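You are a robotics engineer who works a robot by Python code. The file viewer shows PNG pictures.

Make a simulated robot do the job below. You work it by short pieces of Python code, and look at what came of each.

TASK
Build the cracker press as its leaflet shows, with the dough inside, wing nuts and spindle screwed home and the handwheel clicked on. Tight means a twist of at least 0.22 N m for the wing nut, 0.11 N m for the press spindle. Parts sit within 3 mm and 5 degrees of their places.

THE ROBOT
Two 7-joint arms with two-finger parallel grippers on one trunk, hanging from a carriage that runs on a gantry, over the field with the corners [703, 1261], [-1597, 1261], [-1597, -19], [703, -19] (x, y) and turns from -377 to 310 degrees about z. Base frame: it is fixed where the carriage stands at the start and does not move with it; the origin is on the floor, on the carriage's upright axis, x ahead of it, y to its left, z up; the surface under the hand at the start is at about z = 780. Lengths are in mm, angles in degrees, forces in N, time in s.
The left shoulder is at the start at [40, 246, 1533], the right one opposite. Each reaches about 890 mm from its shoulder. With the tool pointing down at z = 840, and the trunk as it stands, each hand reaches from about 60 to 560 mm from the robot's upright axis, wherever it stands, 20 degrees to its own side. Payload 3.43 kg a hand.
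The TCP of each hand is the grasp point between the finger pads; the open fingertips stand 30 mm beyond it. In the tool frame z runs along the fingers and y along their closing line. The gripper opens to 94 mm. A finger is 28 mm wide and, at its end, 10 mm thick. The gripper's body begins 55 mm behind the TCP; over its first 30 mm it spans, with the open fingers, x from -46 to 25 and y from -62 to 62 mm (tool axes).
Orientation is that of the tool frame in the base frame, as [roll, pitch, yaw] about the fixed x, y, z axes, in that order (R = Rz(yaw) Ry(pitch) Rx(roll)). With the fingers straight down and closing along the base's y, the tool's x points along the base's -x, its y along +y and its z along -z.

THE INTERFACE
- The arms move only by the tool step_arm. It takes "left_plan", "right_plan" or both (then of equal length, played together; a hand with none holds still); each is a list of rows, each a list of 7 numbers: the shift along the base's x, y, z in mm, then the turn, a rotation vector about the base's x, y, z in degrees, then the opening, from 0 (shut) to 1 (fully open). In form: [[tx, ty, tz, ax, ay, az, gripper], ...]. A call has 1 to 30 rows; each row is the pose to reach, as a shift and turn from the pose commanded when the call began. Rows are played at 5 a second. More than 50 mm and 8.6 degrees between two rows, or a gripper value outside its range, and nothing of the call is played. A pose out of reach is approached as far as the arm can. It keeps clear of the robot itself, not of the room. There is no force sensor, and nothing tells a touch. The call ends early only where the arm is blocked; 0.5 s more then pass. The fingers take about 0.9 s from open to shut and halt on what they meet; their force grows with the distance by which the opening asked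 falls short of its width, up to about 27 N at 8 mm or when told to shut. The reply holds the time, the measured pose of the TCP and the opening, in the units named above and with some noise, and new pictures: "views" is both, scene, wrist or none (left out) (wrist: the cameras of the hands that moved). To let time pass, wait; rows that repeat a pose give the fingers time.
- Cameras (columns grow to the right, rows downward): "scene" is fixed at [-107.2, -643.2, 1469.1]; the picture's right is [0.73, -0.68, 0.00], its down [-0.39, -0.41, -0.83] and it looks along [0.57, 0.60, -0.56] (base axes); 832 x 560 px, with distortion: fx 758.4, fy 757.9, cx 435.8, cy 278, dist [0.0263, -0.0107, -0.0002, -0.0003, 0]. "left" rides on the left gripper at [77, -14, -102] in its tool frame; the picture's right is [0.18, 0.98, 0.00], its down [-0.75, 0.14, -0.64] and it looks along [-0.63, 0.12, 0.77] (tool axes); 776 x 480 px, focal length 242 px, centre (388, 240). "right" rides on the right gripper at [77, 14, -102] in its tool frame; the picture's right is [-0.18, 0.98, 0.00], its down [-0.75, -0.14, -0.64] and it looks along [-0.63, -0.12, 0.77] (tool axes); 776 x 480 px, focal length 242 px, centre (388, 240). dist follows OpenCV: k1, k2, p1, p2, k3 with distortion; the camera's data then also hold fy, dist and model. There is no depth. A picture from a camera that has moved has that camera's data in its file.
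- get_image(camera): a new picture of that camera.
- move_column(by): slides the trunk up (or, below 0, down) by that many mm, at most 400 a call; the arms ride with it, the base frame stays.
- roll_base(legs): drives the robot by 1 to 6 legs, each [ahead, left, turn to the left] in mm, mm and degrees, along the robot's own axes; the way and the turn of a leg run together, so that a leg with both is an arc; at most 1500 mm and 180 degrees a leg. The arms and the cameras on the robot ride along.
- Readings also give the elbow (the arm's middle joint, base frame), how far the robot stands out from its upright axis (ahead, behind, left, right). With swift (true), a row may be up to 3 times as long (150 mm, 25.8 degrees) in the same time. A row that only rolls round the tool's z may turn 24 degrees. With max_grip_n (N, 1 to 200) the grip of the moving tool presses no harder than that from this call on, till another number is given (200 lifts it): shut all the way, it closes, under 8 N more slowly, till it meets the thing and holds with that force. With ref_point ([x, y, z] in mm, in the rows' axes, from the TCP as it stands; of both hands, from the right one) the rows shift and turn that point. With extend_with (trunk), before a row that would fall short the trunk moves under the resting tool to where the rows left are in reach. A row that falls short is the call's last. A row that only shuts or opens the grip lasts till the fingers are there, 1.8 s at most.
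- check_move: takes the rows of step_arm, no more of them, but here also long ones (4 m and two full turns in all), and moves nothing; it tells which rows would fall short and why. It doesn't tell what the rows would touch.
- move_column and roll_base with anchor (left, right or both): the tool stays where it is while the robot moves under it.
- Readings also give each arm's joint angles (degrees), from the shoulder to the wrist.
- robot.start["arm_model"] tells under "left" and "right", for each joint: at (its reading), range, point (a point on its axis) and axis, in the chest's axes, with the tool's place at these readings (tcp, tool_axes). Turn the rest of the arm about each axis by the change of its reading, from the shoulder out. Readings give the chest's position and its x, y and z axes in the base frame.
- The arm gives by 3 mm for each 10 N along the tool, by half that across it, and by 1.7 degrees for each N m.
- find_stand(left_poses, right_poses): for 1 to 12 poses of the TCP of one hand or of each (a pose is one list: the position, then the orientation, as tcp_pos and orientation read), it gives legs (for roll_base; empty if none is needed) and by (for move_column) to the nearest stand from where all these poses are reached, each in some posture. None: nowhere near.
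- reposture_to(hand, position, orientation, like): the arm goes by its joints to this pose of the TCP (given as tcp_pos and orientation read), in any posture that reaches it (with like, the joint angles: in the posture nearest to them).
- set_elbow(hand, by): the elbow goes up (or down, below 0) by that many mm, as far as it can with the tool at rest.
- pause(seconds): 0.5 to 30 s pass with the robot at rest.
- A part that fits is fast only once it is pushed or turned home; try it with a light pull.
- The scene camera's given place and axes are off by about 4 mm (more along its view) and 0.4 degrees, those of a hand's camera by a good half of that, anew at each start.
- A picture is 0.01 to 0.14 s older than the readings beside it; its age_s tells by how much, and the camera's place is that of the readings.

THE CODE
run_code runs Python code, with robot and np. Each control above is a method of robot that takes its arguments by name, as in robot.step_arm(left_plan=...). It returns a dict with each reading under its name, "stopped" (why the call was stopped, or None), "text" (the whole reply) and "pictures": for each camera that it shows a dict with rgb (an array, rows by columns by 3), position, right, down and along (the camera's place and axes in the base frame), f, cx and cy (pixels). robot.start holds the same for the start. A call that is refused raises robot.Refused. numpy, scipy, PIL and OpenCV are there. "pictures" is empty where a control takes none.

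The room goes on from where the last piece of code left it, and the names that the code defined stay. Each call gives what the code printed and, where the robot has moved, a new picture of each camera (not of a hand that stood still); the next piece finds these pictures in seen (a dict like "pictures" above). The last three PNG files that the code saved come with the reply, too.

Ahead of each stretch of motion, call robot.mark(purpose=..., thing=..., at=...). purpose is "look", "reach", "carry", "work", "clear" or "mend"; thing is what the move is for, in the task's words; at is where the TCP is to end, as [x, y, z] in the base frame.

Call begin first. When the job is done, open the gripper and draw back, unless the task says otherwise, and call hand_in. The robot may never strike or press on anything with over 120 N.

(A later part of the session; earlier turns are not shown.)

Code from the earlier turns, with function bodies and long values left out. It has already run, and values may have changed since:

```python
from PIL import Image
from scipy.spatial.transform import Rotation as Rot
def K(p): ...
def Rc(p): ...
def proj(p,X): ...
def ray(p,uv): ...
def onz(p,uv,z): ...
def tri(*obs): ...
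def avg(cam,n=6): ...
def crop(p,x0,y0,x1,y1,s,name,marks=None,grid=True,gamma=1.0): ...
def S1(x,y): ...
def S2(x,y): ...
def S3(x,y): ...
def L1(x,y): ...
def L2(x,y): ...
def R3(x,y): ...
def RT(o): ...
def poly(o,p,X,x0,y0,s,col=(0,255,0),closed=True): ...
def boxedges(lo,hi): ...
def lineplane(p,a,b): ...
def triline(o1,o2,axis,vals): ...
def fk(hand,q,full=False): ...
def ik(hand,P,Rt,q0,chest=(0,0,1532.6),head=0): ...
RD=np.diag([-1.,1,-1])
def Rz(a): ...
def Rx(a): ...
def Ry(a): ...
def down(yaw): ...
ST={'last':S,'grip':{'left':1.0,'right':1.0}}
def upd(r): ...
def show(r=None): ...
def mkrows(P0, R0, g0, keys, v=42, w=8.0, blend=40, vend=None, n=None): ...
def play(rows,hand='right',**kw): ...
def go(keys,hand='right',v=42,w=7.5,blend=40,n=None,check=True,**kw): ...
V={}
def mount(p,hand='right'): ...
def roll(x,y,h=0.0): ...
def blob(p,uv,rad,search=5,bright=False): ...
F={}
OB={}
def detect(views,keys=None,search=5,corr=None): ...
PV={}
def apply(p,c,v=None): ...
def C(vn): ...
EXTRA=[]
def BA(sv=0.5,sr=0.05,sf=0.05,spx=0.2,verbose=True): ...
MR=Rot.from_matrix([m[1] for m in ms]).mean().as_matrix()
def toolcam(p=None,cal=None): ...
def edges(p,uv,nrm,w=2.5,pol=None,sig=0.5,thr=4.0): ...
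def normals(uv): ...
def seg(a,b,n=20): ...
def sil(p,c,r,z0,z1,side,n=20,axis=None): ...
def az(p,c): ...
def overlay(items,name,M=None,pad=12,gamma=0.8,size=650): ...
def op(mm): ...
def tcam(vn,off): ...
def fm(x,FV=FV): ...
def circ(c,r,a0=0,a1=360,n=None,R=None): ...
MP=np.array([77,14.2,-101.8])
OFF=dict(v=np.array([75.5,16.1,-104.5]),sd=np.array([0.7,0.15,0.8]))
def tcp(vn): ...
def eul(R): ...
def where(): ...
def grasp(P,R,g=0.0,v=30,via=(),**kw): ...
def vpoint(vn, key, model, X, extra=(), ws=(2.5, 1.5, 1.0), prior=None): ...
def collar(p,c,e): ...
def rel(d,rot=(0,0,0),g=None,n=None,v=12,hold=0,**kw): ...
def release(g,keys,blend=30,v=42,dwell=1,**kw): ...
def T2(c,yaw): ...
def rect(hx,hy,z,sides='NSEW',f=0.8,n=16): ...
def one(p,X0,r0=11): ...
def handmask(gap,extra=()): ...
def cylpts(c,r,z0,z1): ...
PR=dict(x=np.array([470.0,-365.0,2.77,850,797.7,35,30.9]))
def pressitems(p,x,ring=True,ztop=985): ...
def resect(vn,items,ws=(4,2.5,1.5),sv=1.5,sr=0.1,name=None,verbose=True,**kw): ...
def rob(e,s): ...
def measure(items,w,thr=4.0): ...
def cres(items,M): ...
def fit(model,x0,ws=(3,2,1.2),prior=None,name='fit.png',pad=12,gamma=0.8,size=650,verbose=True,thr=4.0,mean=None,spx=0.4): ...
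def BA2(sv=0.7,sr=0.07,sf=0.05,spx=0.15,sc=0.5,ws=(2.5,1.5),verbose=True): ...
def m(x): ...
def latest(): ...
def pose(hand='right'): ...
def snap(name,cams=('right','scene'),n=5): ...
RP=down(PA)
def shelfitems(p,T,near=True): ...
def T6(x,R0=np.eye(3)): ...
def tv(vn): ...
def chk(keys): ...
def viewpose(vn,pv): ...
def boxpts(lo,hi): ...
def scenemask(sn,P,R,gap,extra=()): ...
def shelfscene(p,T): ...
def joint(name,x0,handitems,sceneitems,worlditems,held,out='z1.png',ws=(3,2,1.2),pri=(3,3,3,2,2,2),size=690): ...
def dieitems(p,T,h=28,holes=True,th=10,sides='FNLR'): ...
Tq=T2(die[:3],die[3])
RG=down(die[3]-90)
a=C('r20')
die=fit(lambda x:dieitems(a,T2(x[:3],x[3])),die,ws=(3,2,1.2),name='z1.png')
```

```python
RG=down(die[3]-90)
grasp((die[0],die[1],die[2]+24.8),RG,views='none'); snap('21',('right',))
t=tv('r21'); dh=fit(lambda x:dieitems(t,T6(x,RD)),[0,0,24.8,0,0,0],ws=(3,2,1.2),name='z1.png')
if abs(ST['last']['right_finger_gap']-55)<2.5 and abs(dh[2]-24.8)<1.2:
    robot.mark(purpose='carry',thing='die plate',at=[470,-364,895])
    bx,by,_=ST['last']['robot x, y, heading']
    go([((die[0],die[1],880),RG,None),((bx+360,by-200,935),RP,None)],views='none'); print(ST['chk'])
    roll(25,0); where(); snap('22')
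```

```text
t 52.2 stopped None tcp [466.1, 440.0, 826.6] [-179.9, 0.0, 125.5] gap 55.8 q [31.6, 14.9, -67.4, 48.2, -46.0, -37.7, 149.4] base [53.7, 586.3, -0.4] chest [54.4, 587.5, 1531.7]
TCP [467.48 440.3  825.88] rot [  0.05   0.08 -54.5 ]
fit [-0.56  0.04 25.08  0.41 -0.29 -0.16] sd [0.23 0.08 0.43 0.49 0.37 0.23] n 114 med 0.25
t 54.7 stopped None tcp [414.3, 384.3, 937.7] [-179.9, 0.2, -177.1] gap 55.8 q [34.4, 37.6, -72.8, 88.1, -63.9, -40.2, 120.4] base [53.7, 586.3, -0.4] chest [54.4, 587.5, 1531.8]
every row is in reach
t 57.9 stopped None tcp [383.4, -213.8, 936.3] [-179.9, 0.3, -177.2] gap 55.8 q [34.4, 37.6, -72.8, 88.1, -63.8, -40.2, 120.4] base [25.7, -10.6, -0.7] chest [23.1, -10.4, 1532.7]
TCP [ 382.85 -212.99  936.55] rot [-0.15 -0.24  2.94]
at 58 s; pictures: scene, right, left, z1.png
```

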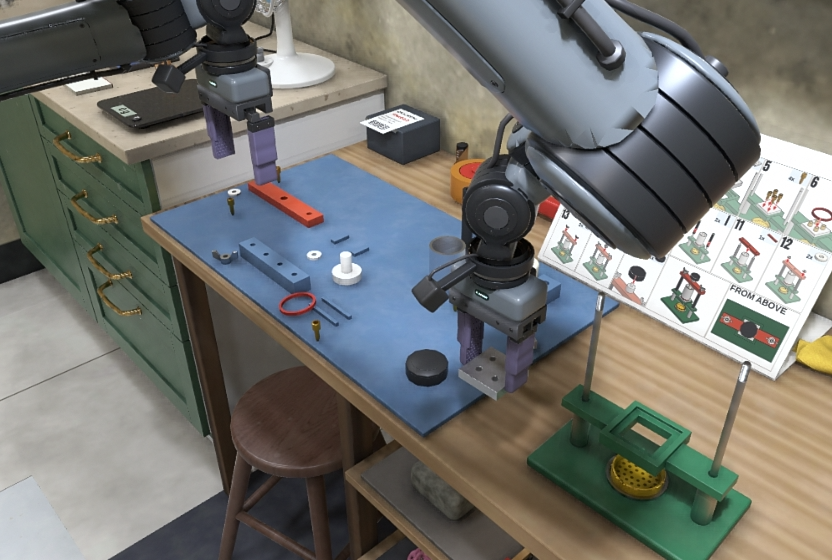

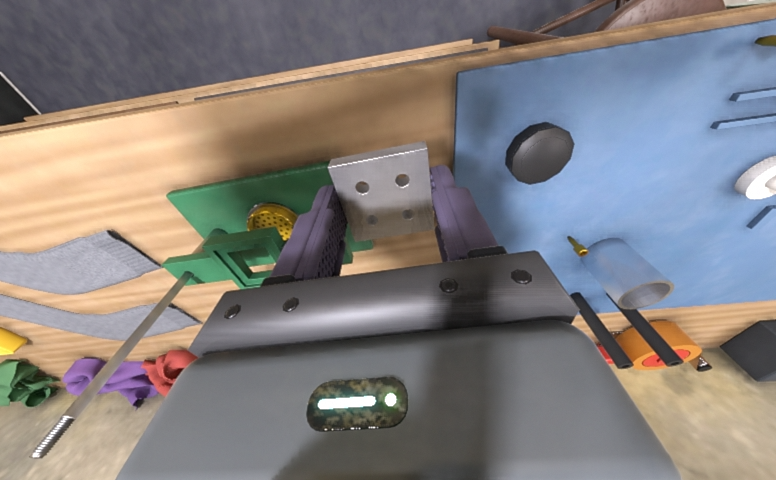

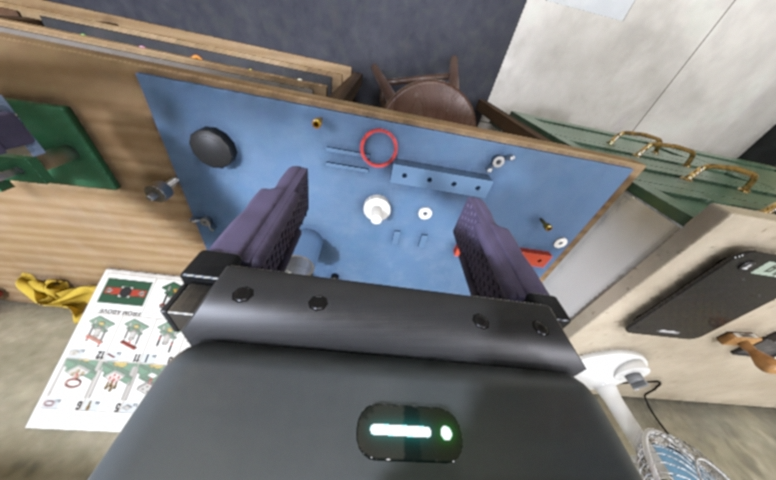

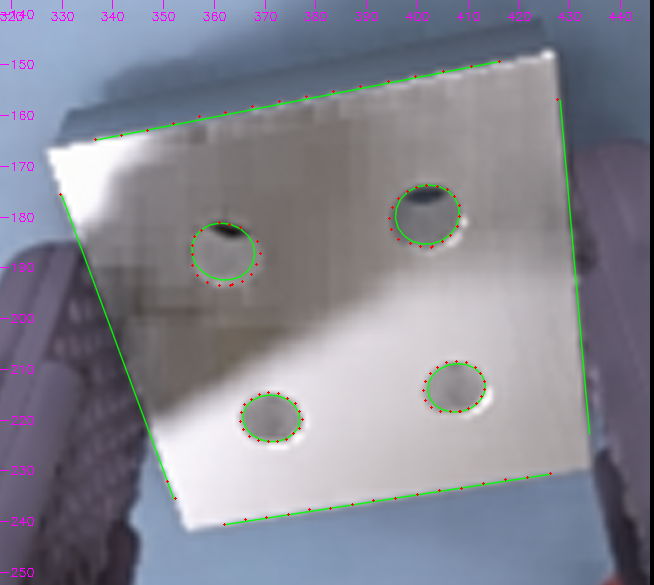

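```python
PC=PR['x'][:2].copy(); PA=PR['x'][2]; RP=down(PA)
b=C('s20')
def shelfscene2(p,T):
    out=[]
    for sy in (-1,1): out+=[(p,T(seg([17.9,sy*55,0],[17.9,sy*72,0],10))),(p,T(seg([-17.9,sy*50,-10],[-17.9,sy*96,-10])))]
    out+=[(p,T(seg([-14,99.8,0],[14,99.8,0],12))),(p,T(seg([-14,-99.8,-10],[14,-99.8,-10],12))),(p,T(seg([-35.8,-30,-10],[-35.8,30,-10])))]
    out+=[(p,T(e)) for e in rect(35.8,35.8,4,'F')+rect(29.2,29.2,4,'FL')]
    return out
shp=fit(lambda x:shelfscene2(b,T2(x[:3],x[3])),[*PC,859.5,PA],prior=[.5,.5,2,.4],ws=(2,1.2),name='z1.png',size=900)
go([((385,-368,925),RP,None),((PC[0]-0.5,PC[1],920),RP,None),((PC[0]-0.5,PC[1],904),RP,None)],blend=[35,12],views='none'); print(ST['chk']); snap('23'); where()
```

```text
fit [ 469.55 -364.33  861.77    2.57] sd [0.33 0.17 0.35 0.08] n 150 med 0.16
t 59.7 stopped None tcp [470.2, -364.4, 905.8] [-180.0, 0.3, -177.2] gap 55.8 q [39.8, 40.3, -71.6, 61.2, -55.6, -22.7, 94.0] base [22.8, -10.9, -0.6] chest [23.6, -10.3, 1533.9]
every row is in reach
TCP [ 469.51 -362.37  905.99] rot [-0.03 -0.28  2.87]
at 60 s; pictures: scene, right, z1.png
```

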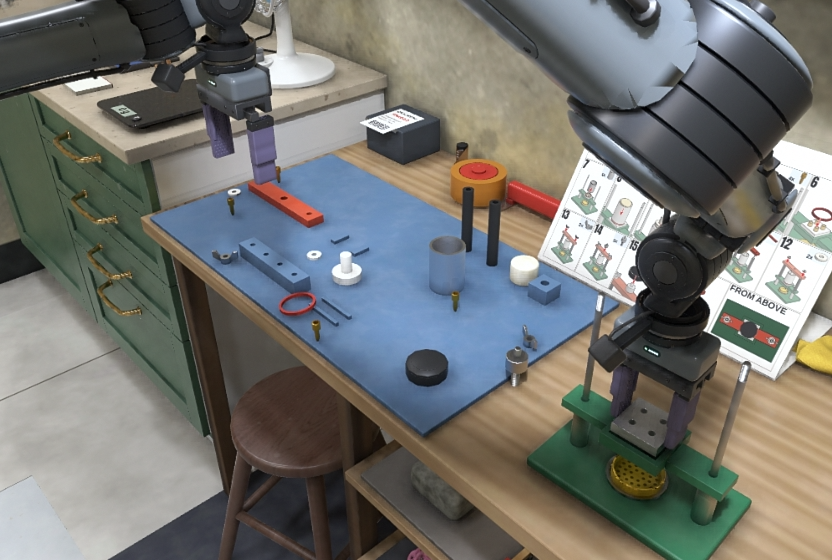

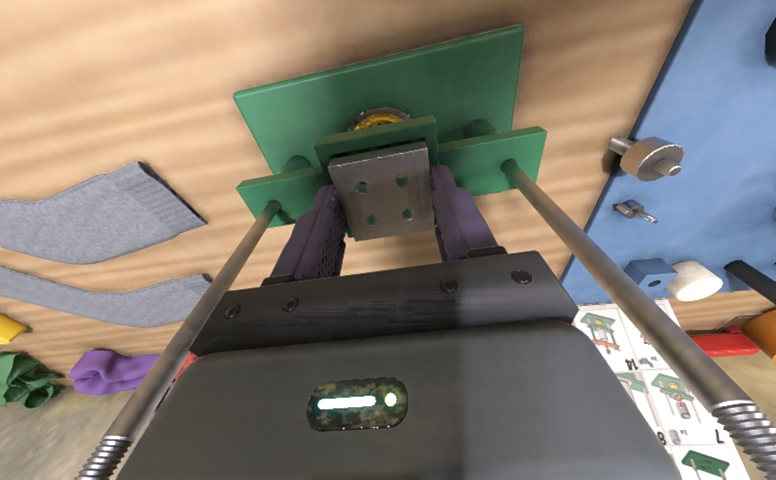

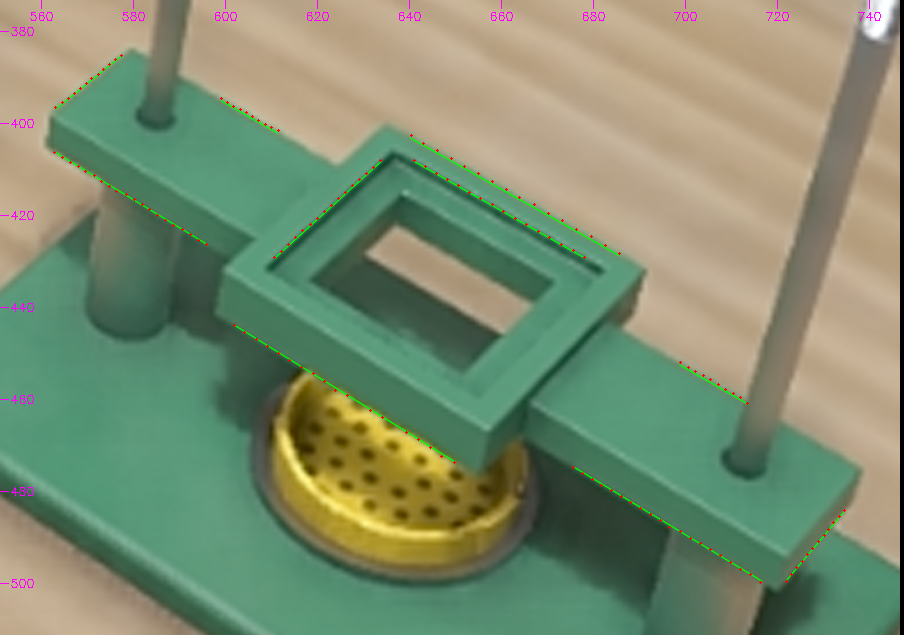

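```python
def rodsonly(p,z0=880,ztop=985):
    T=T2([*PC,0],PA); out=[]
    for sy in (-1,1):
        c=T([0,80*sy,0]); z1=min(ztop,p['position'][2]-25); out+=[(p,sil(p,c,4,z0,z1,1,20)),(p,sil(p,c,4,z0,z1,-1,20))]
    return out
def shelfS(p,T,th=12):
    out=[]
    for sy in (-1,1): out+=[(p,T(seg([17.9,sy*55,0],[17.9,sy*72,0],10))),(p,T(seg([-17.8,sy*50,-th],[-17.8,sy*96,-th])))]
    out+=[(p,T(seg([-14,99.8,0],[14,99.8,0],12))),(p,T(seg([-14,-99.8,-th],[14,-99.8,-th],12))),(p,T(seg([-35.8,-30,-th],[-35.8,30,-th])))]
    return out+[(p,T(e)) for e in rect(35.8,35.8,4,'F')+rect(29.2,29.2,4,'FL')]
def shelfH(p,T,th=12):
    out=[]
    for sy in (-1,1): out+=[(p,T(seg([17.9,sy*88,0],[17.9,sy*97,0],6))),(p,T(seg([-17.9,sy*45,0],[-17.9,sy*96,0]))),(p,T(seg([-17.8,sy*50,-th],[-17.8,sy*96,-th]))),(p,T(seg([-14,99.8*sy,0],[14,99.8*sy,0],12)))]
    return out+[(p,T(e)) for e in rect(35.8,35.8,4,'N')+rect(35.8,35.8,-th,'N')]
def dieS(p,T,th=12): return [(p,T(circ([12*i,12*j,0],3.65,n=16))) for i in(-1,1) for j in(-1,1)]+[(p,T(e)) for e in rect(27.8,27.8,0,'N')+rect(27.8,27.8,-th,'N')]
DM=[boxpts([-28.5,-28.5,24.5],[28.5,28.5,37.5])]
b=C('s20'); b2=C('s23'); m0=handmask(55.8); m1=handmask(55.8,DM)
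def m(x):
    p,P,R=viewpose('r23',x[:6]); Th=T6(x[6:12],RD); T=lambda X:P+Th(X)@R.T; p['mask']=m1; p2=dict(p); p2['mask']=m0; Ts=T2(x[12:15],x[15])
    return rodsonly(p)+shelfH(p,Ts,x[16])+dieitems(p2,T,sides='FN')+shelfS(b,Ts,x[16])+dieS(b2,T,x[17])
x0=np.r_[np.zeros(6),[-.3,0,25,0,0,0],*PC,861,PA,11.5,11.5]
x=fit(m,x0,prior=[.6]*3+[.06]*3+[1,.2,.7,.3,.5,.3]+[.5,.5,2,.4,1,1],ws=(3,2,1.2),name='z1.png',size=470)
PV['r23']=x[:6]; P,R=tcp('r23'); Pw=P+R@x[6:9]; Rw=R@Rot.from_rotvec(x[9:12],degrees=True).as_matrix()@RD; shp=x[12:16].copy(); dh=x[6:12].copy()
print(P,'die',Pw,Rot.from_matrix(Rw).as_rotvec(degrees=True),'shelf',shp)
```

```text
fit [   0.6    -1.06   -0.8     0.1     0.03   -0.01   -0.64   -0.11   25.39    0.07   -0.58   -0.21  470.89 -363.93  861.07    2.58   11.16   11.52] sd [0.06 0.14 0.15 0.03 0.04 0.04 0.11 0.06 0.18 0.23 0.18 0.15 0.09 0.08 0.11 0.04 0.11 0.19] n 562 med 0.13
[ 470.06 -363.28  905.13] die [ 470.82 -363.32  879.74] [ 0.   -0.84  3.07] shelf [ 470.89 -363.93  861.07    2.58]
at 60 s; pictures: z1.png
```

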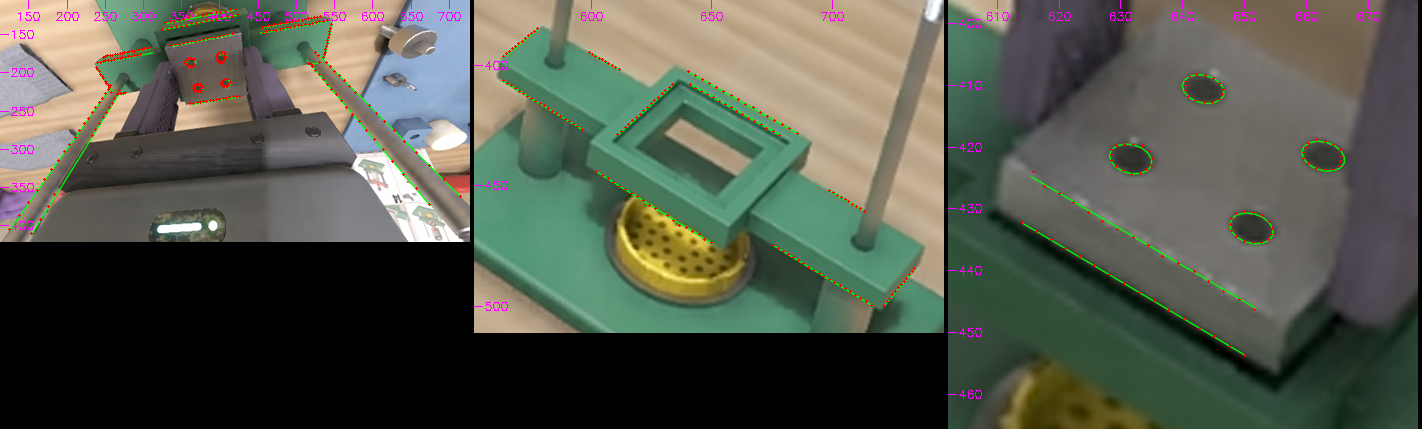

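```python
def path(keys,hold=0,**kw):
    # keys: explicit rows [dx,dy,dz,rx,ry,rz(,g)] relative to the commanded pose
    g=ST['grip']['right']; rows=[list(k[:6])+[k[6] if len(k)>6 else g] for k in keys]; rows+=[rows[-1]]*hold
    kw.setdefault('views','none'); r=play(rows,**kw); show(r); return where()
path([[0.05,-0.6,-1.5,0,0.2,-0.45],[0.05,-0.6,-3.5,0,0.2,-0.45],[0.05,-0.6,-5.5,0,0.2,-0.45],[0.05,-0.6,-7.3,0,0.2,-0.45]])
snap('24'); b2=C('s24'); Ts=T2(shp[:3],shp[3])
def m(x):
    p,P,R=viewpose('r24',x[:6]); Th=T6(x[6:12],RD); T=lambda X:P+Th(X)@R.T; p['mask']=m1; p2=dict(p); p2['mask']=m0
    return rodsonly(p)+shelfH(p,Ts,11.2)+dieitems(p2,T,sides='FN')+dieS(b2,T,11.5)[:5]
x=fit(m,np.r_[np.zeros(6),dh],prior=[.6]*3+[.06]*3+[1,.2,.7,.3,1,.3],ws=(3,2,1.2),name='z1.png',size=600)
PV['r24']=x[:6]; P,R=tcp('r24'); Pw=P+R@x[6:9]; Rw=R@Rot.from_rotvec(x[9:12],degrees=True).as_matrix()@RD
print(P,'die',Pw,Rot.from_matrix(Rw).as_rotvec(degrees=True),'shelf',shp)
```

```text
t 60.6 stopped None tcp [470.3, -365.3, 898.7] [-180.0, -0.1, -177.6] gap 55.8 q [39.8, 39.1, -71.6, 59.0, -55.4, -22.2, 93.5] base [22.8, -10.9, -0.6] chest [23.4, -10.5, 1534.0]
TCP [ 470.29 -363.2   898.26] rot [0.16 0.08 2.46]
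fit [ 0.35 -0.2   0.93 -0.01  0.03 -0.06 -0.69 -0.01 25.33  0.09 -1.1  -0.08] sd [0.06 0.11 0.11 0.03 0.03 0.03 0.1  0.05 0.16 0.24 0.2  0.15] n 403 med 0.18
[ 470.57 -363.5   899.14] die [ 471.2  -363.42  873.81] [ 0.09 -0.98  2.48] shelf [ 470.89 -363.93  861.07    2.58]
at 61 s; pictures: scene, right, z1.png
```

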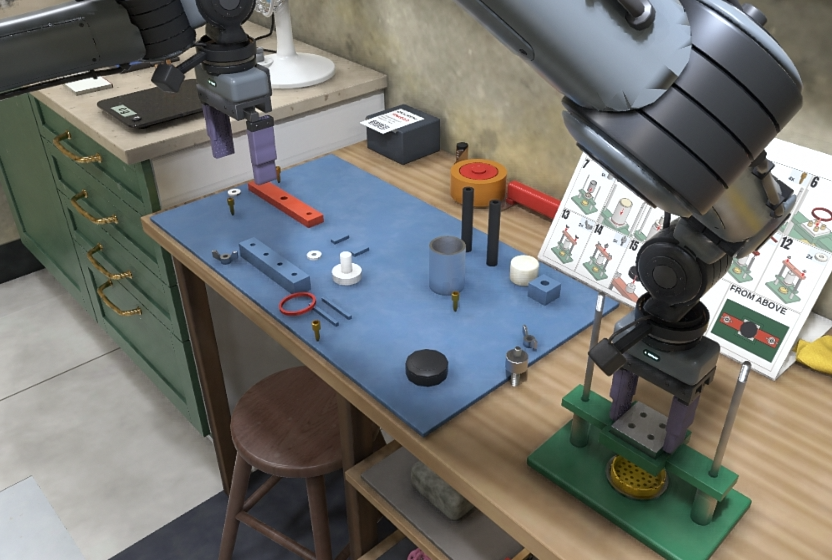

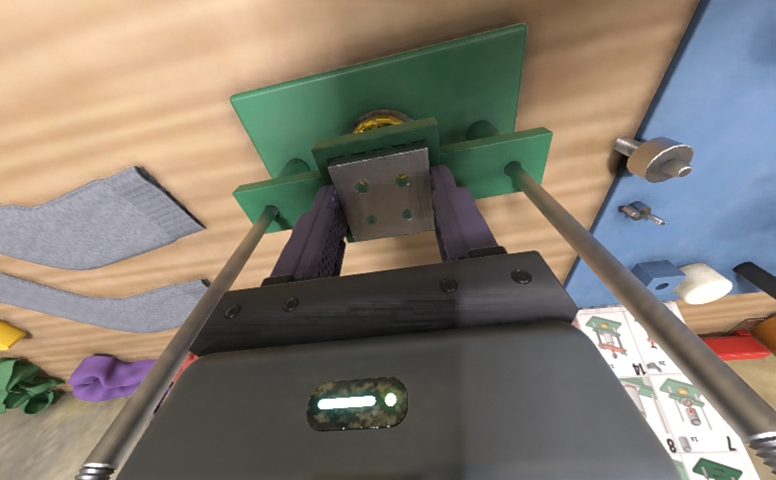

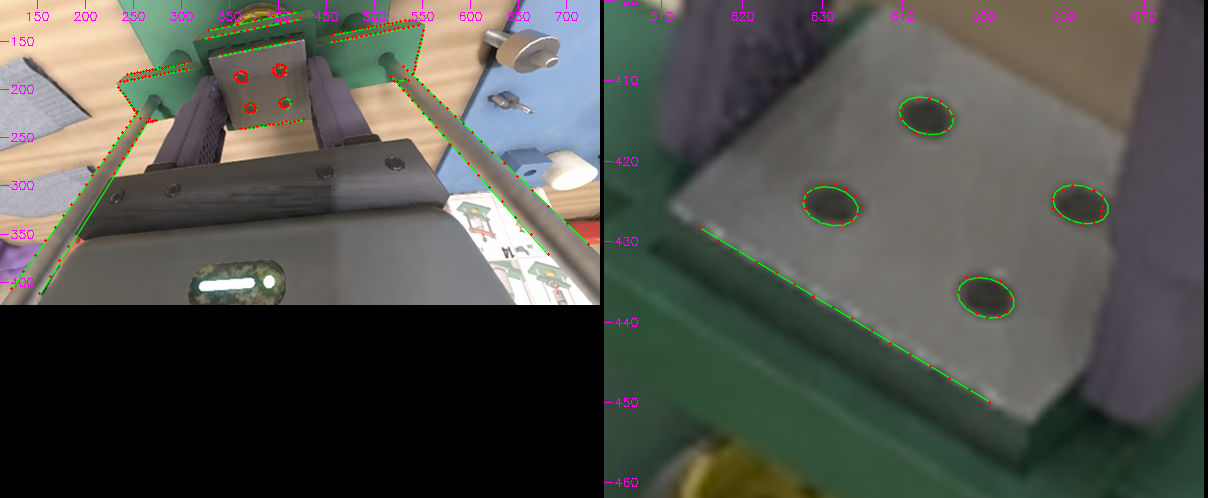

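```python
robot.mark(purpose='clear',thing='die plate',at=[385,-366,930])
release(op(66),[((470,-364,925),RP,None),((380,-368,935),RP,op(50)),((385,-230,935),RD,op(35)),((430,-150,930),RD,op(30))],blend=[12,35,40])
snap('25')
robot.mark(purpose='reach',thing='nozzle 1',at=[545,13,843])
roll(132,150); where(); snap('26')
def nozitems(p,T,d,top=True,zmin=-99):
    rh,lh,rs,ls,rt,lt,ri=d; o=T([0,0,0]); ax=T([0,0,1])-o; out=[]
    loc=np.array([(p['position']-o)@(T(e)-o) for e in np.eye(3)]); A=np.degrees(np.arctan2(loc[1],loc[0]))
    if top: out+=[(p,T(circ([0,0,0],rh,A+100,A+260,14))),(p,T(circ([0,0,0],ri,n=20)))]
    tan=loc[2]/np.hypot(*loc[:2]); hid=min(np.sqrt(rh*rh-rs*rs)*tan,8)
    for s_ in (-1,1):
        out+=[(p,sil(p,o,rh,-lh+1,-1,s_,8,ax)),(p,sil(p,o,rs,-ls+.5,-lh-hid-.5,s_,8,ax))]
    return out
ims=[crop(V['r20'],635,70,715,130,8,None),crop(V['r20'],385,55,445,115,8,None)]
Image.fromarray(np.hstack(ims)).save('z1.png')
```

```text
t 63.6 stopped None tcp [431.3, -151.2, 927.0] [-180.0, 0.0, -180.0] gap 29.8 q [38.1, 24.8, -71.8, 73.6, -65.3, -40.7, 121.1] base [22.8, -10.9, -0.6] chest [23.5, -10.4, 1533.6]
TCP [ 430.18 -149.48  928.49] rot [0.13 0.13 0.07]
t 65.4 stopped None tcp [538.2, 9.8, 927.3] [-180.0, 0.0, -179.9] gap 29.8 q [38.1, 24.8, -71.8, 73.6, -65.3, -40.7, 121.0] base [130.6, 151.7, -0.4] chest [130.9, 151.1, 1533.2]
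TCP [537.59  10.77 926.8 ] rot [ 0.12 -0.03  0.19]
at 65 s; pictures: scene, right, left, z1.png
```

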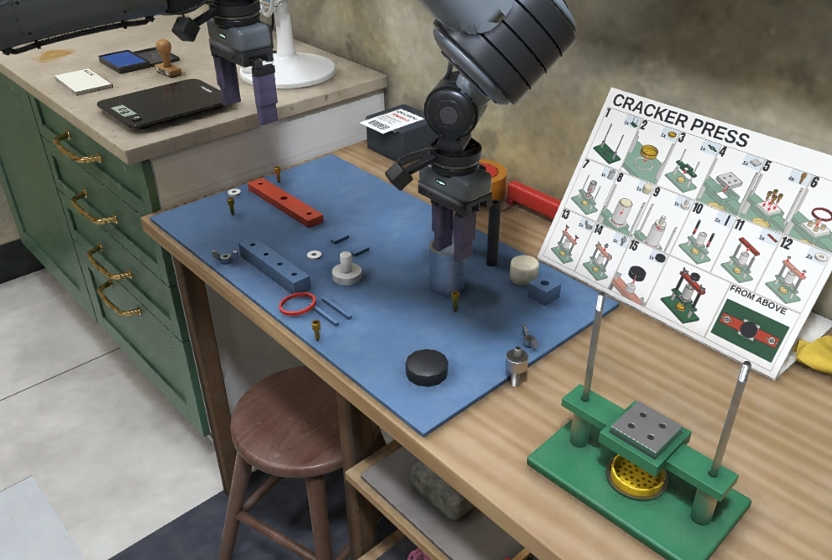

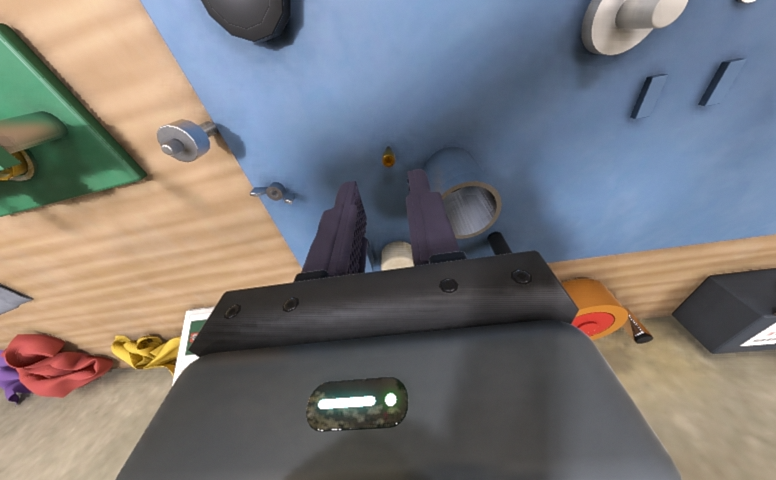

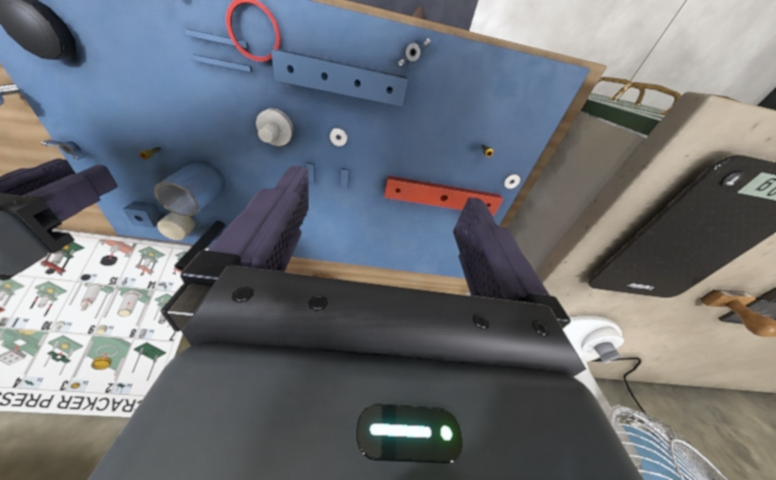

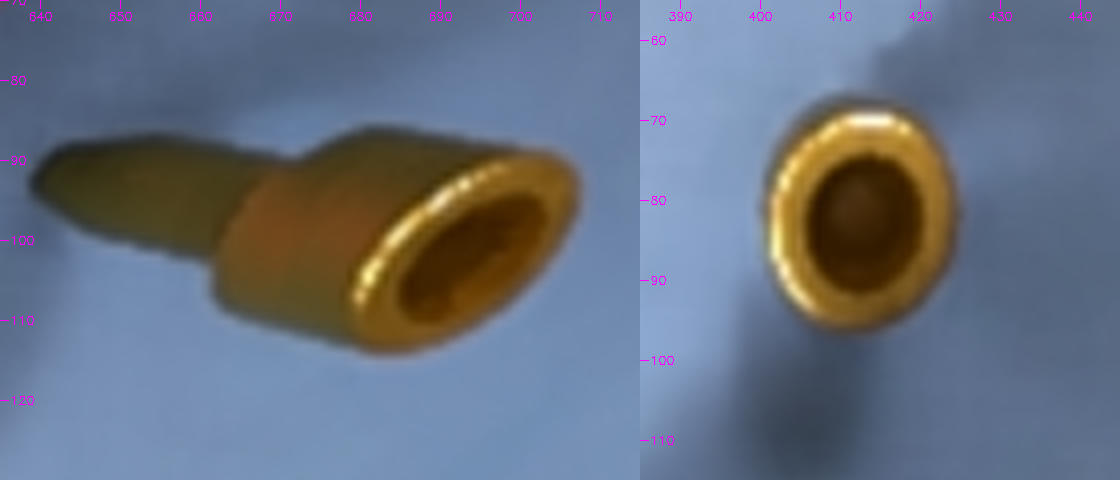

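```python
a=C('r20'); b=C('s20'); c=C('r19')
def m(x):
    T=T2(x[:3],0); d=[x[3],x[4],x[5],24,1.5,32,x[6]]; o=np.array(x[:3]); A=az(a,o)
    return nozitems(a,T,d)+nozitems(b,T,d,False)+nozitems(c,T,d)[:2]+[(a,circ(o-[0,0,x[4]],x[3],A-70,A+70,14)),(a,circ([x[0],x[1],x[7]],x[8],A-60,A+60,8))]
nz=fit(m,[587,553.6,821,6,10,3.4,3.8,789,1.6],ws=(2,1.5,1),name='z1.png',size=460,prior=[2,2,2,1,3,1,1,2,.3])
ND=[nz[3],nz[4],nz[5],24,1.5,32,nz[6]]
a=C('r26'); b=C('s26'); c=C('r18')
n=fit(lambda x:nozitems(a,T2(x,0),ND)[:2]+nozitems(b,T2(x,0),ND,False),[545.4,13,821],prior=[3,3,.5],ws=(2,1.2),name='z2.png',size=400)
b=C('s20')
def cylitems(p,c,r,z0,ri=None,bottom=True):
    c=np.array(c,float); A=az(p,c); out=[(p,circ(c,r,A+95,A+265,20)),(p,sil(p,c[:2],r,z0+2,c[2]-2,1,12)),(p,sil(p,c[:2],r,z0+2,c[2]-2,-1,12))]
    if ri: out+=[(p,circ(c,ri,n=36))]
    if bottom: out+=[(p,circ([c[0],c[1],z0],r,A-60,A+60,12))]
    return out
X,e=tri((b,np.array(S2(369,412))),(a,(470,210))); print(X,e)
bar_=fit(lambda x:cylitems(a,x[:3],x[3],x[5],x[4])+cylitems(b,x[:3],x[3],x[5],x[4]),[*X,27,23,788.5],ws=(2.5,1.5,1),name='z3.png',size=500)
```

```text
fit [588.14 554.14 820.19   5.81  10.42   3.36   4.65 787.61   1.71] sd [0.21 0.07 0.22 0.04 0.16 0.05 0.13 0.45 0.26] n 124 med 0.10
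fit [545.79  12.01 820.78] sd [0.17 0.13 0.38] n 65 med 0.27
[585.9   73.43 860.28] [array([-0.8,  0.5]), array([-0.5,  1.6])]
fit [583.17  69.22 864.06  28.15  24.18 789.61] sd [0.2  0.16 0.28 0.11 0.1  0.36] n 115 med 0.11
at 65 s; pictures: z1.png, z2.png, z3.png
```

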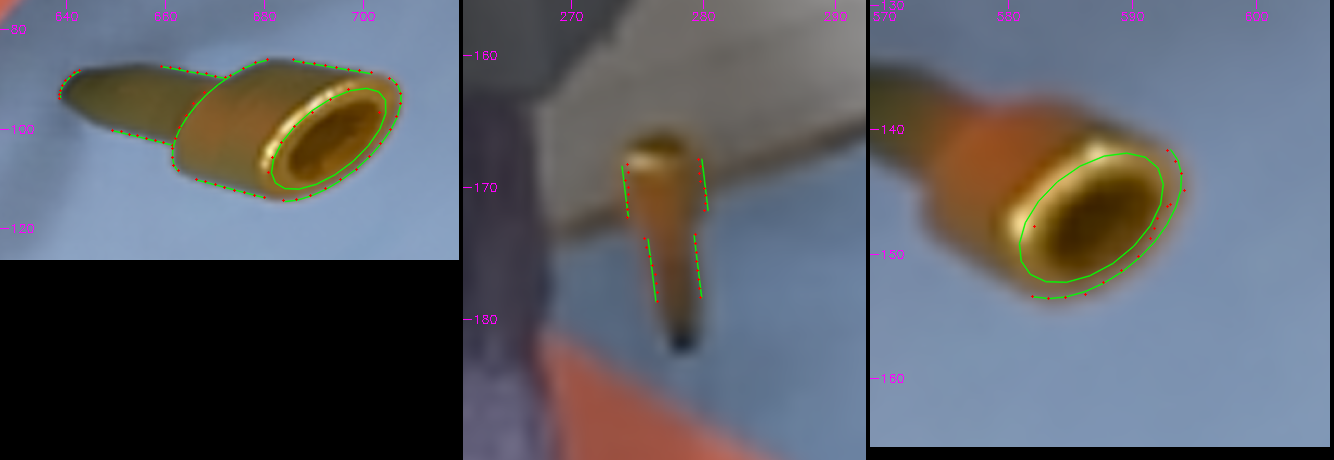

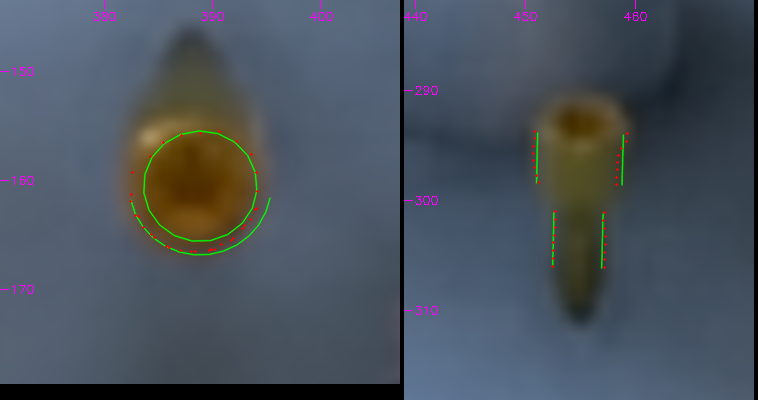

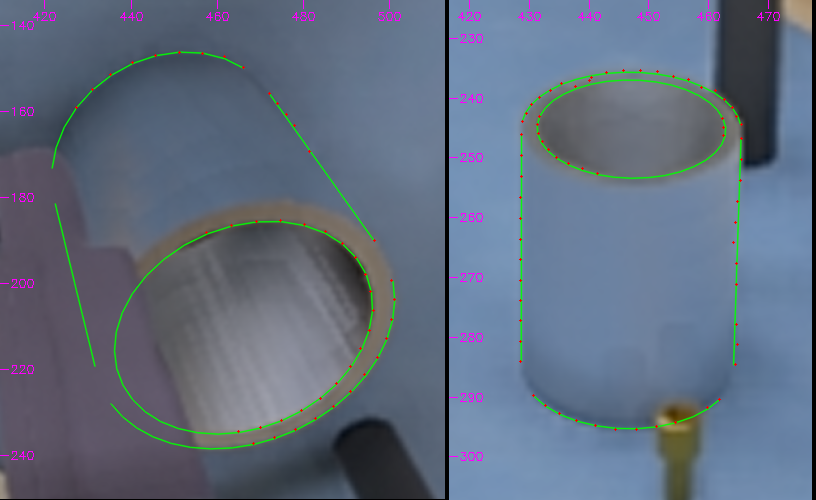

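```python
ND=[5.9,10.6,3.4,24,1.5,32,3.7]
def nozfit(name,X,out='z1.png',scene=True):
    a=C('r'+name); b=C('s'+name); P,R=tcp('r'+name); scenemask('s'+name,P,R,V['r'+name]['read']['right_finger_gap']); b=C('s'+name)
    def m(x):
        T=T2(x,0); o=np.array(x); A=az(a,o)
        return nozitems(a,T,ND)+[(a,circ(o-[0,0,32.3],1.6,A-60,A+60,8))]+(nozitems(b,T,ND,False) if scene else [])
    return fit(m,X,prior=[2,2,.6],ws=(2.5,1.5,1),name=out,size=450,pad=25)
go([((545.7,12.3,862),RD,op(22))],views='none'); snap('27'); where()
n=nozfit('27',[545.7,12.3,820.7])
```

```text
t 66.6 stopped None tcp [546.5, 13.2, 862.1] [-179.9, -0.1, -179.9] gap 21.7 q [36.8, 18.3, -75.1, 57.0, -52.9, -36.1, 108.6] base [130.9, 152.0, -0.4] chest [131.2, 151.4, 1533.2]
TCP [545.84  13.7  861.67] rot [-0.05  0.11  0.14]
fit [546.15  12.45 819.36] sd [0.16 0.08 0.32] n 73 med 0.24
at 67 s; pictures: scene, right, z1.png
```

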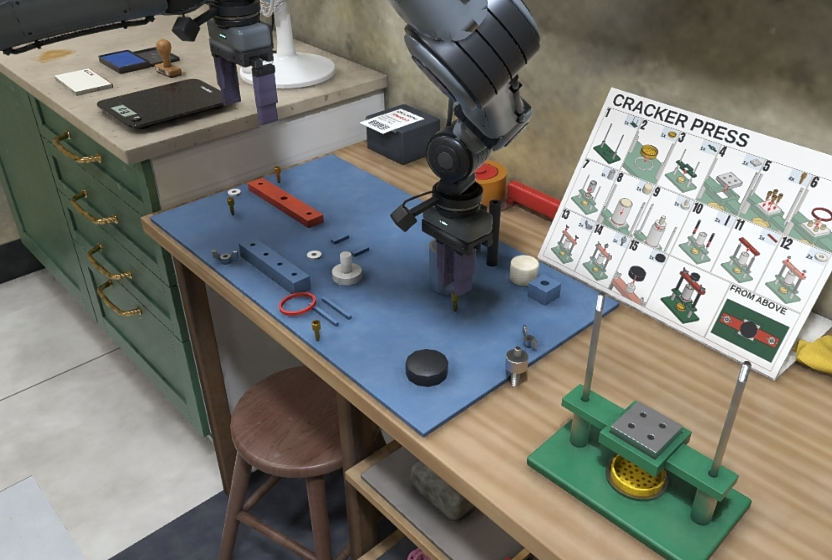

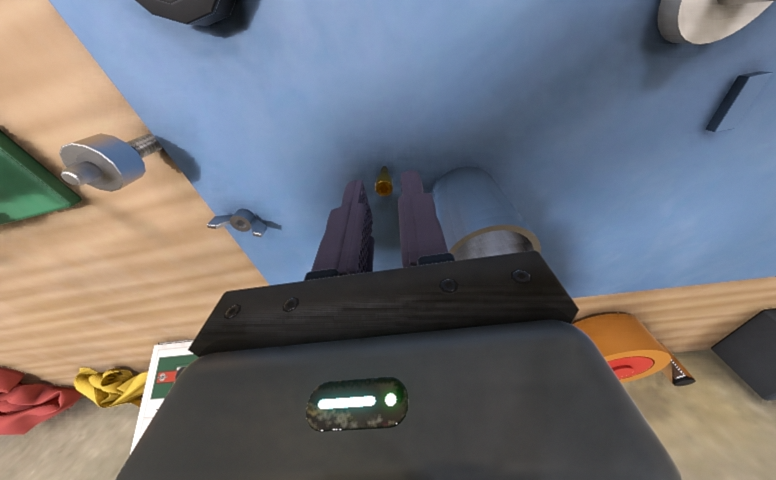

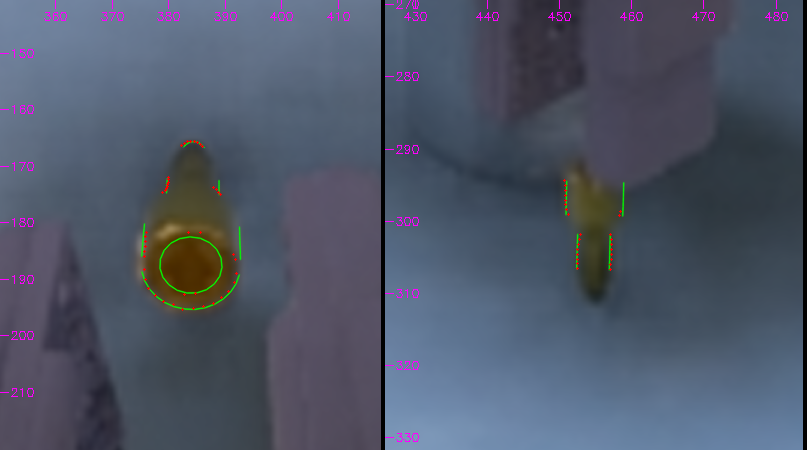

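```python
n=nozfit('27',[546,12.2,820.3],out=None,scene=False)
grasp((n[0],n[1],820.2-7.3+30),RD,v=12,views='none'); snap('28')
o1=crop(V['r28'],345,150,425,230,7,None,gamma=0.7); o2=crop(V['s28'],430,275,480,325,11.2,None,gamma=0.7)
Image.fromarray(np.hstack([o1,o2])).save('z1.png')
```

```text
fit [545.78  12.65 819.99] sd [0.29 0.11 0.54] n 49 med 0.29
t 68.3 stopped None tcp [545.1, 11.2, 844.1] [-179.9, -0.2, 179.6] gap 10.9 q [36.2, 16.0, -75.8, 51.4, -49.4, -34.2, 105.5] base [130.9, 152.0, -0.4] chest [131.2, 151.4, 1533.2]
TCP [546.73  11.65 842.64] rot [-0.04 -0.02 -0.42]
at 68 s; pictures: scene, right, z1.png
```

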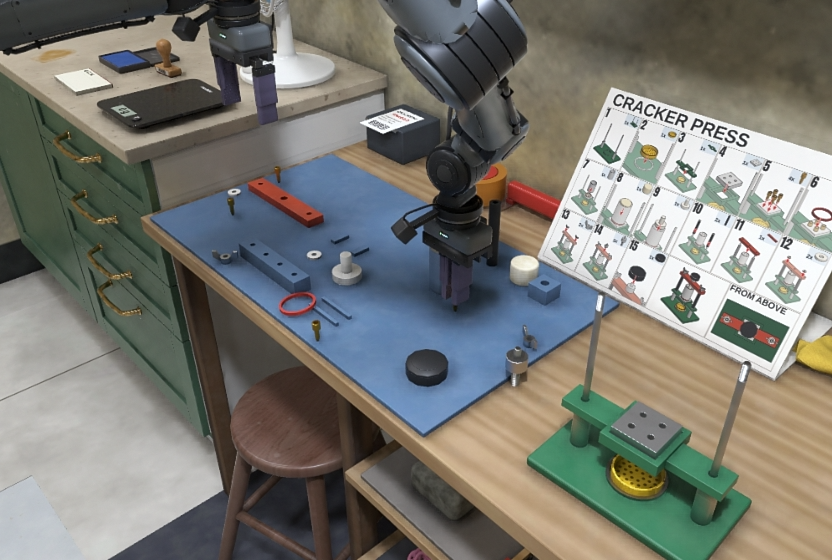

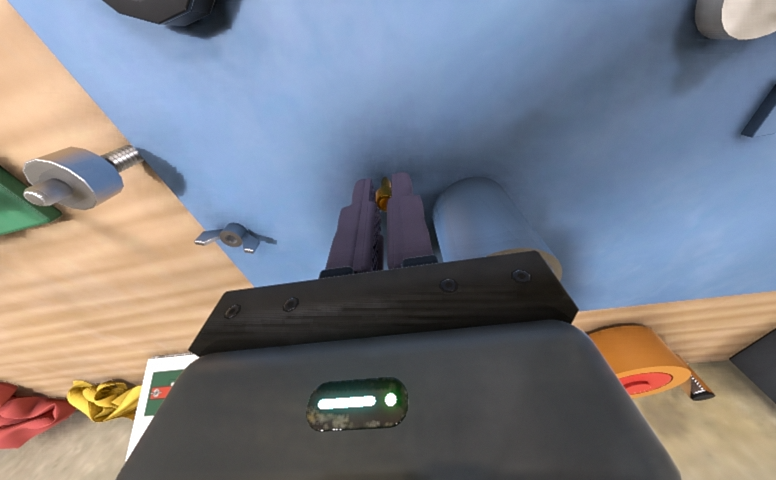

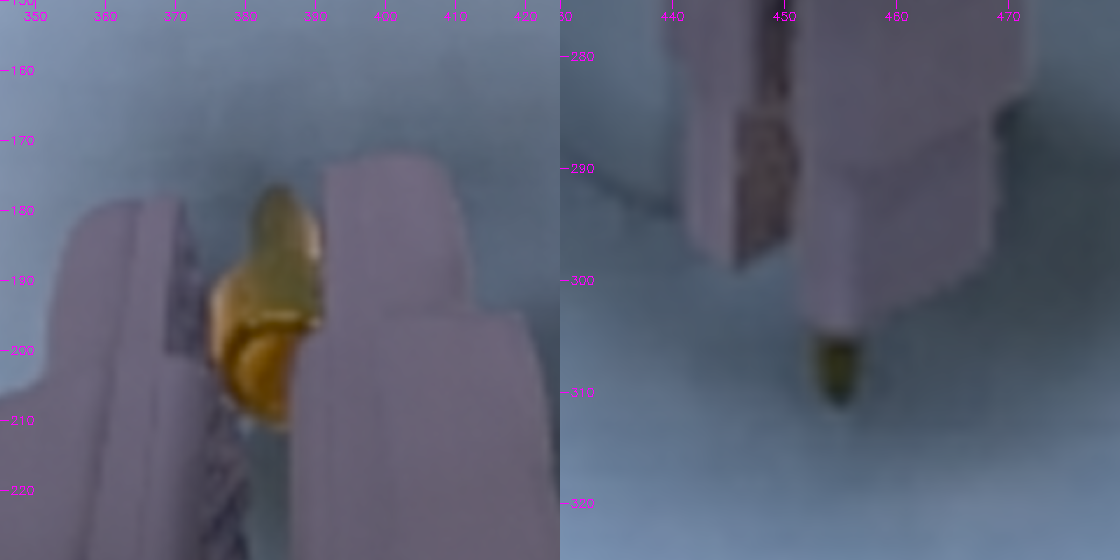

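```python
robot.mark(purpose='carry',thing='nozzle 1',at=[482,-351,906])
bx,by,_=ST['last']['robot x, y, heading']; P,_=pose()
go([((P[0],P[1],885),RD,None),((bx+360,by-200,950),RP,None)],views='none',blend=30)
roll(25,0); snap('29'); where()
b=C('s27')
def dieS2(p,T): return [(p,T(circ([12*i,12*j,0],3.65,n=16))) for i in(-1,1) for j in(-1,1)]+[(p,T(e)) for e in rect(27.9,27.9,0,'FL')]
b.pop('mask',None); a=C('r25')
dp=fit(lambda x:dieS2(b,T2(x[:3],x[3])),[471.2,-363.5,873.2,2.5],prior=[.5,.5,.4,1],ws=(2,1.2),name='z1.png',size=500)
FVs=['r0','r3','r11','r19','r26','r27']
fx_=fit(lambda x:fm(x,FVs),[75.4,15.8,-104.5,1.1,12.5,15],ws=(2,1.5),prior=[.01,5,5,1,1,1],name=None)
```

```text
t 69.8 stopped None tcp [488.9, -48.4, 951.4] [-179.9, 0.2, -177.0] gap 10.9 q [34.0, 38.2, -70.9, 91.1, -67.2, -41.2, 123.1] base [130.9, 152.1, -0.4] chest [131.3, 151.5, 1532.9]
t 71.5 stopped None tcp [383.6, -200.0, 951.7] [-180.0, 0.1, -176.8] gap 10.9 q [34.1, 38.2, -70.9, 91.0, -67.3, -41.1, 123.0] base [23.3, -2.1, -0.4] chest [25.1, -3.3, 1532.3]
TCP [ 383.89 -200.61  950.26] rot [ 0.03 -0.13  3.2 ]
fit [ 471.38 -363.23  873.45    2.5 ] sd [0.3  0.16 0.3  0.27] n 96 med 0.10
fit [  75.4    15.74 -103.14    0.6    12.71   14.72] sd [0.01 0.03 0.25 0.07 0.17 0.12] n 310 med 0.16
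at 72 s; pictures: scene, right, left, z1.png
```

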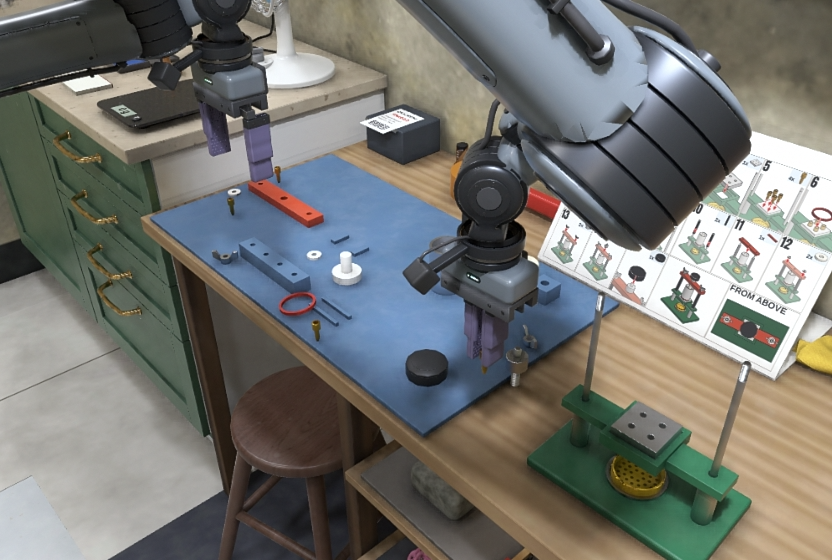

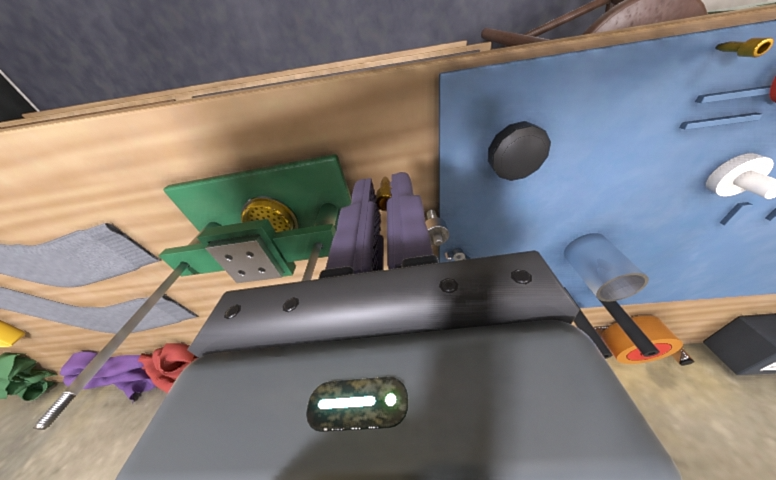

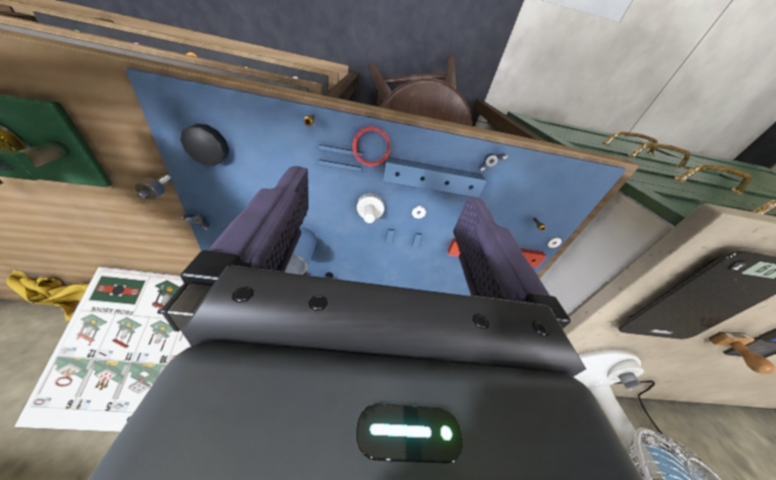

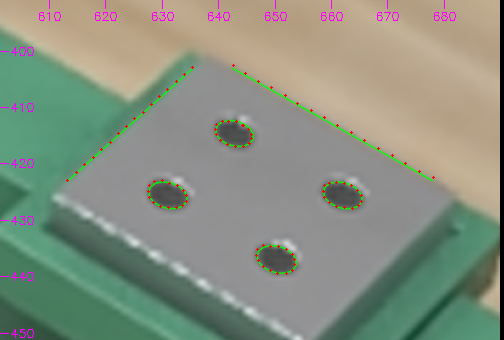

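```python
DP=np.array([471.3,-363.3,873.4,2.5]); TD=T2(DP[:3],DP[3]); RP=down(2.6)
HOLE={'FL':TD([12,12,0]),'FR':TD([12,-12,0]),'NL':TD([-12,12,0]),'NR':TD([-12,-12,0])}; print(HOLE)
h=HOLE['FL']
go([((385,h[1]-6,948),RP,None),((h[0],h[1],944),RP,None),((h[0],h[1],932.5),RP,None)],blend=[35,10],views='none'); snap('30'); where()
o1=crop(V['r30'],335,130,435,230,6.5,None,gamma=0.7); o2=crop(V['s30'],610,375,690,455,8.125,None,gamma=0.7)
Image.fromarray(np.hstack([o1,o2])).save('z1.png')
```

```text
{'FL': array([ 482.77, -350.79,  873.4 ]), 'FR': array([ 483.81, -374.77,  873.4 ]), 'NL': array([ 458.79, -351.83,  873.4 ]), 'NR': array([ 459.83, -375.81,  873.4 ])}
t 73.5 stopped None tcp [481.2, -351.3, 931.9] [-180.0, 0.2, -177.3] gap 10.9 q [40.8, 41.7, -68.7, 65.2, -60.3, -24.7, 96.8] base [22.9, -2.6, -0.4] chest [24.8, -3.7, 1532.2]
TCP [ 481.14 -350.36  932.24] rot [ 0.04 -0.18  2.87]
at 74 s; pictures: scene, right, z1.png
```

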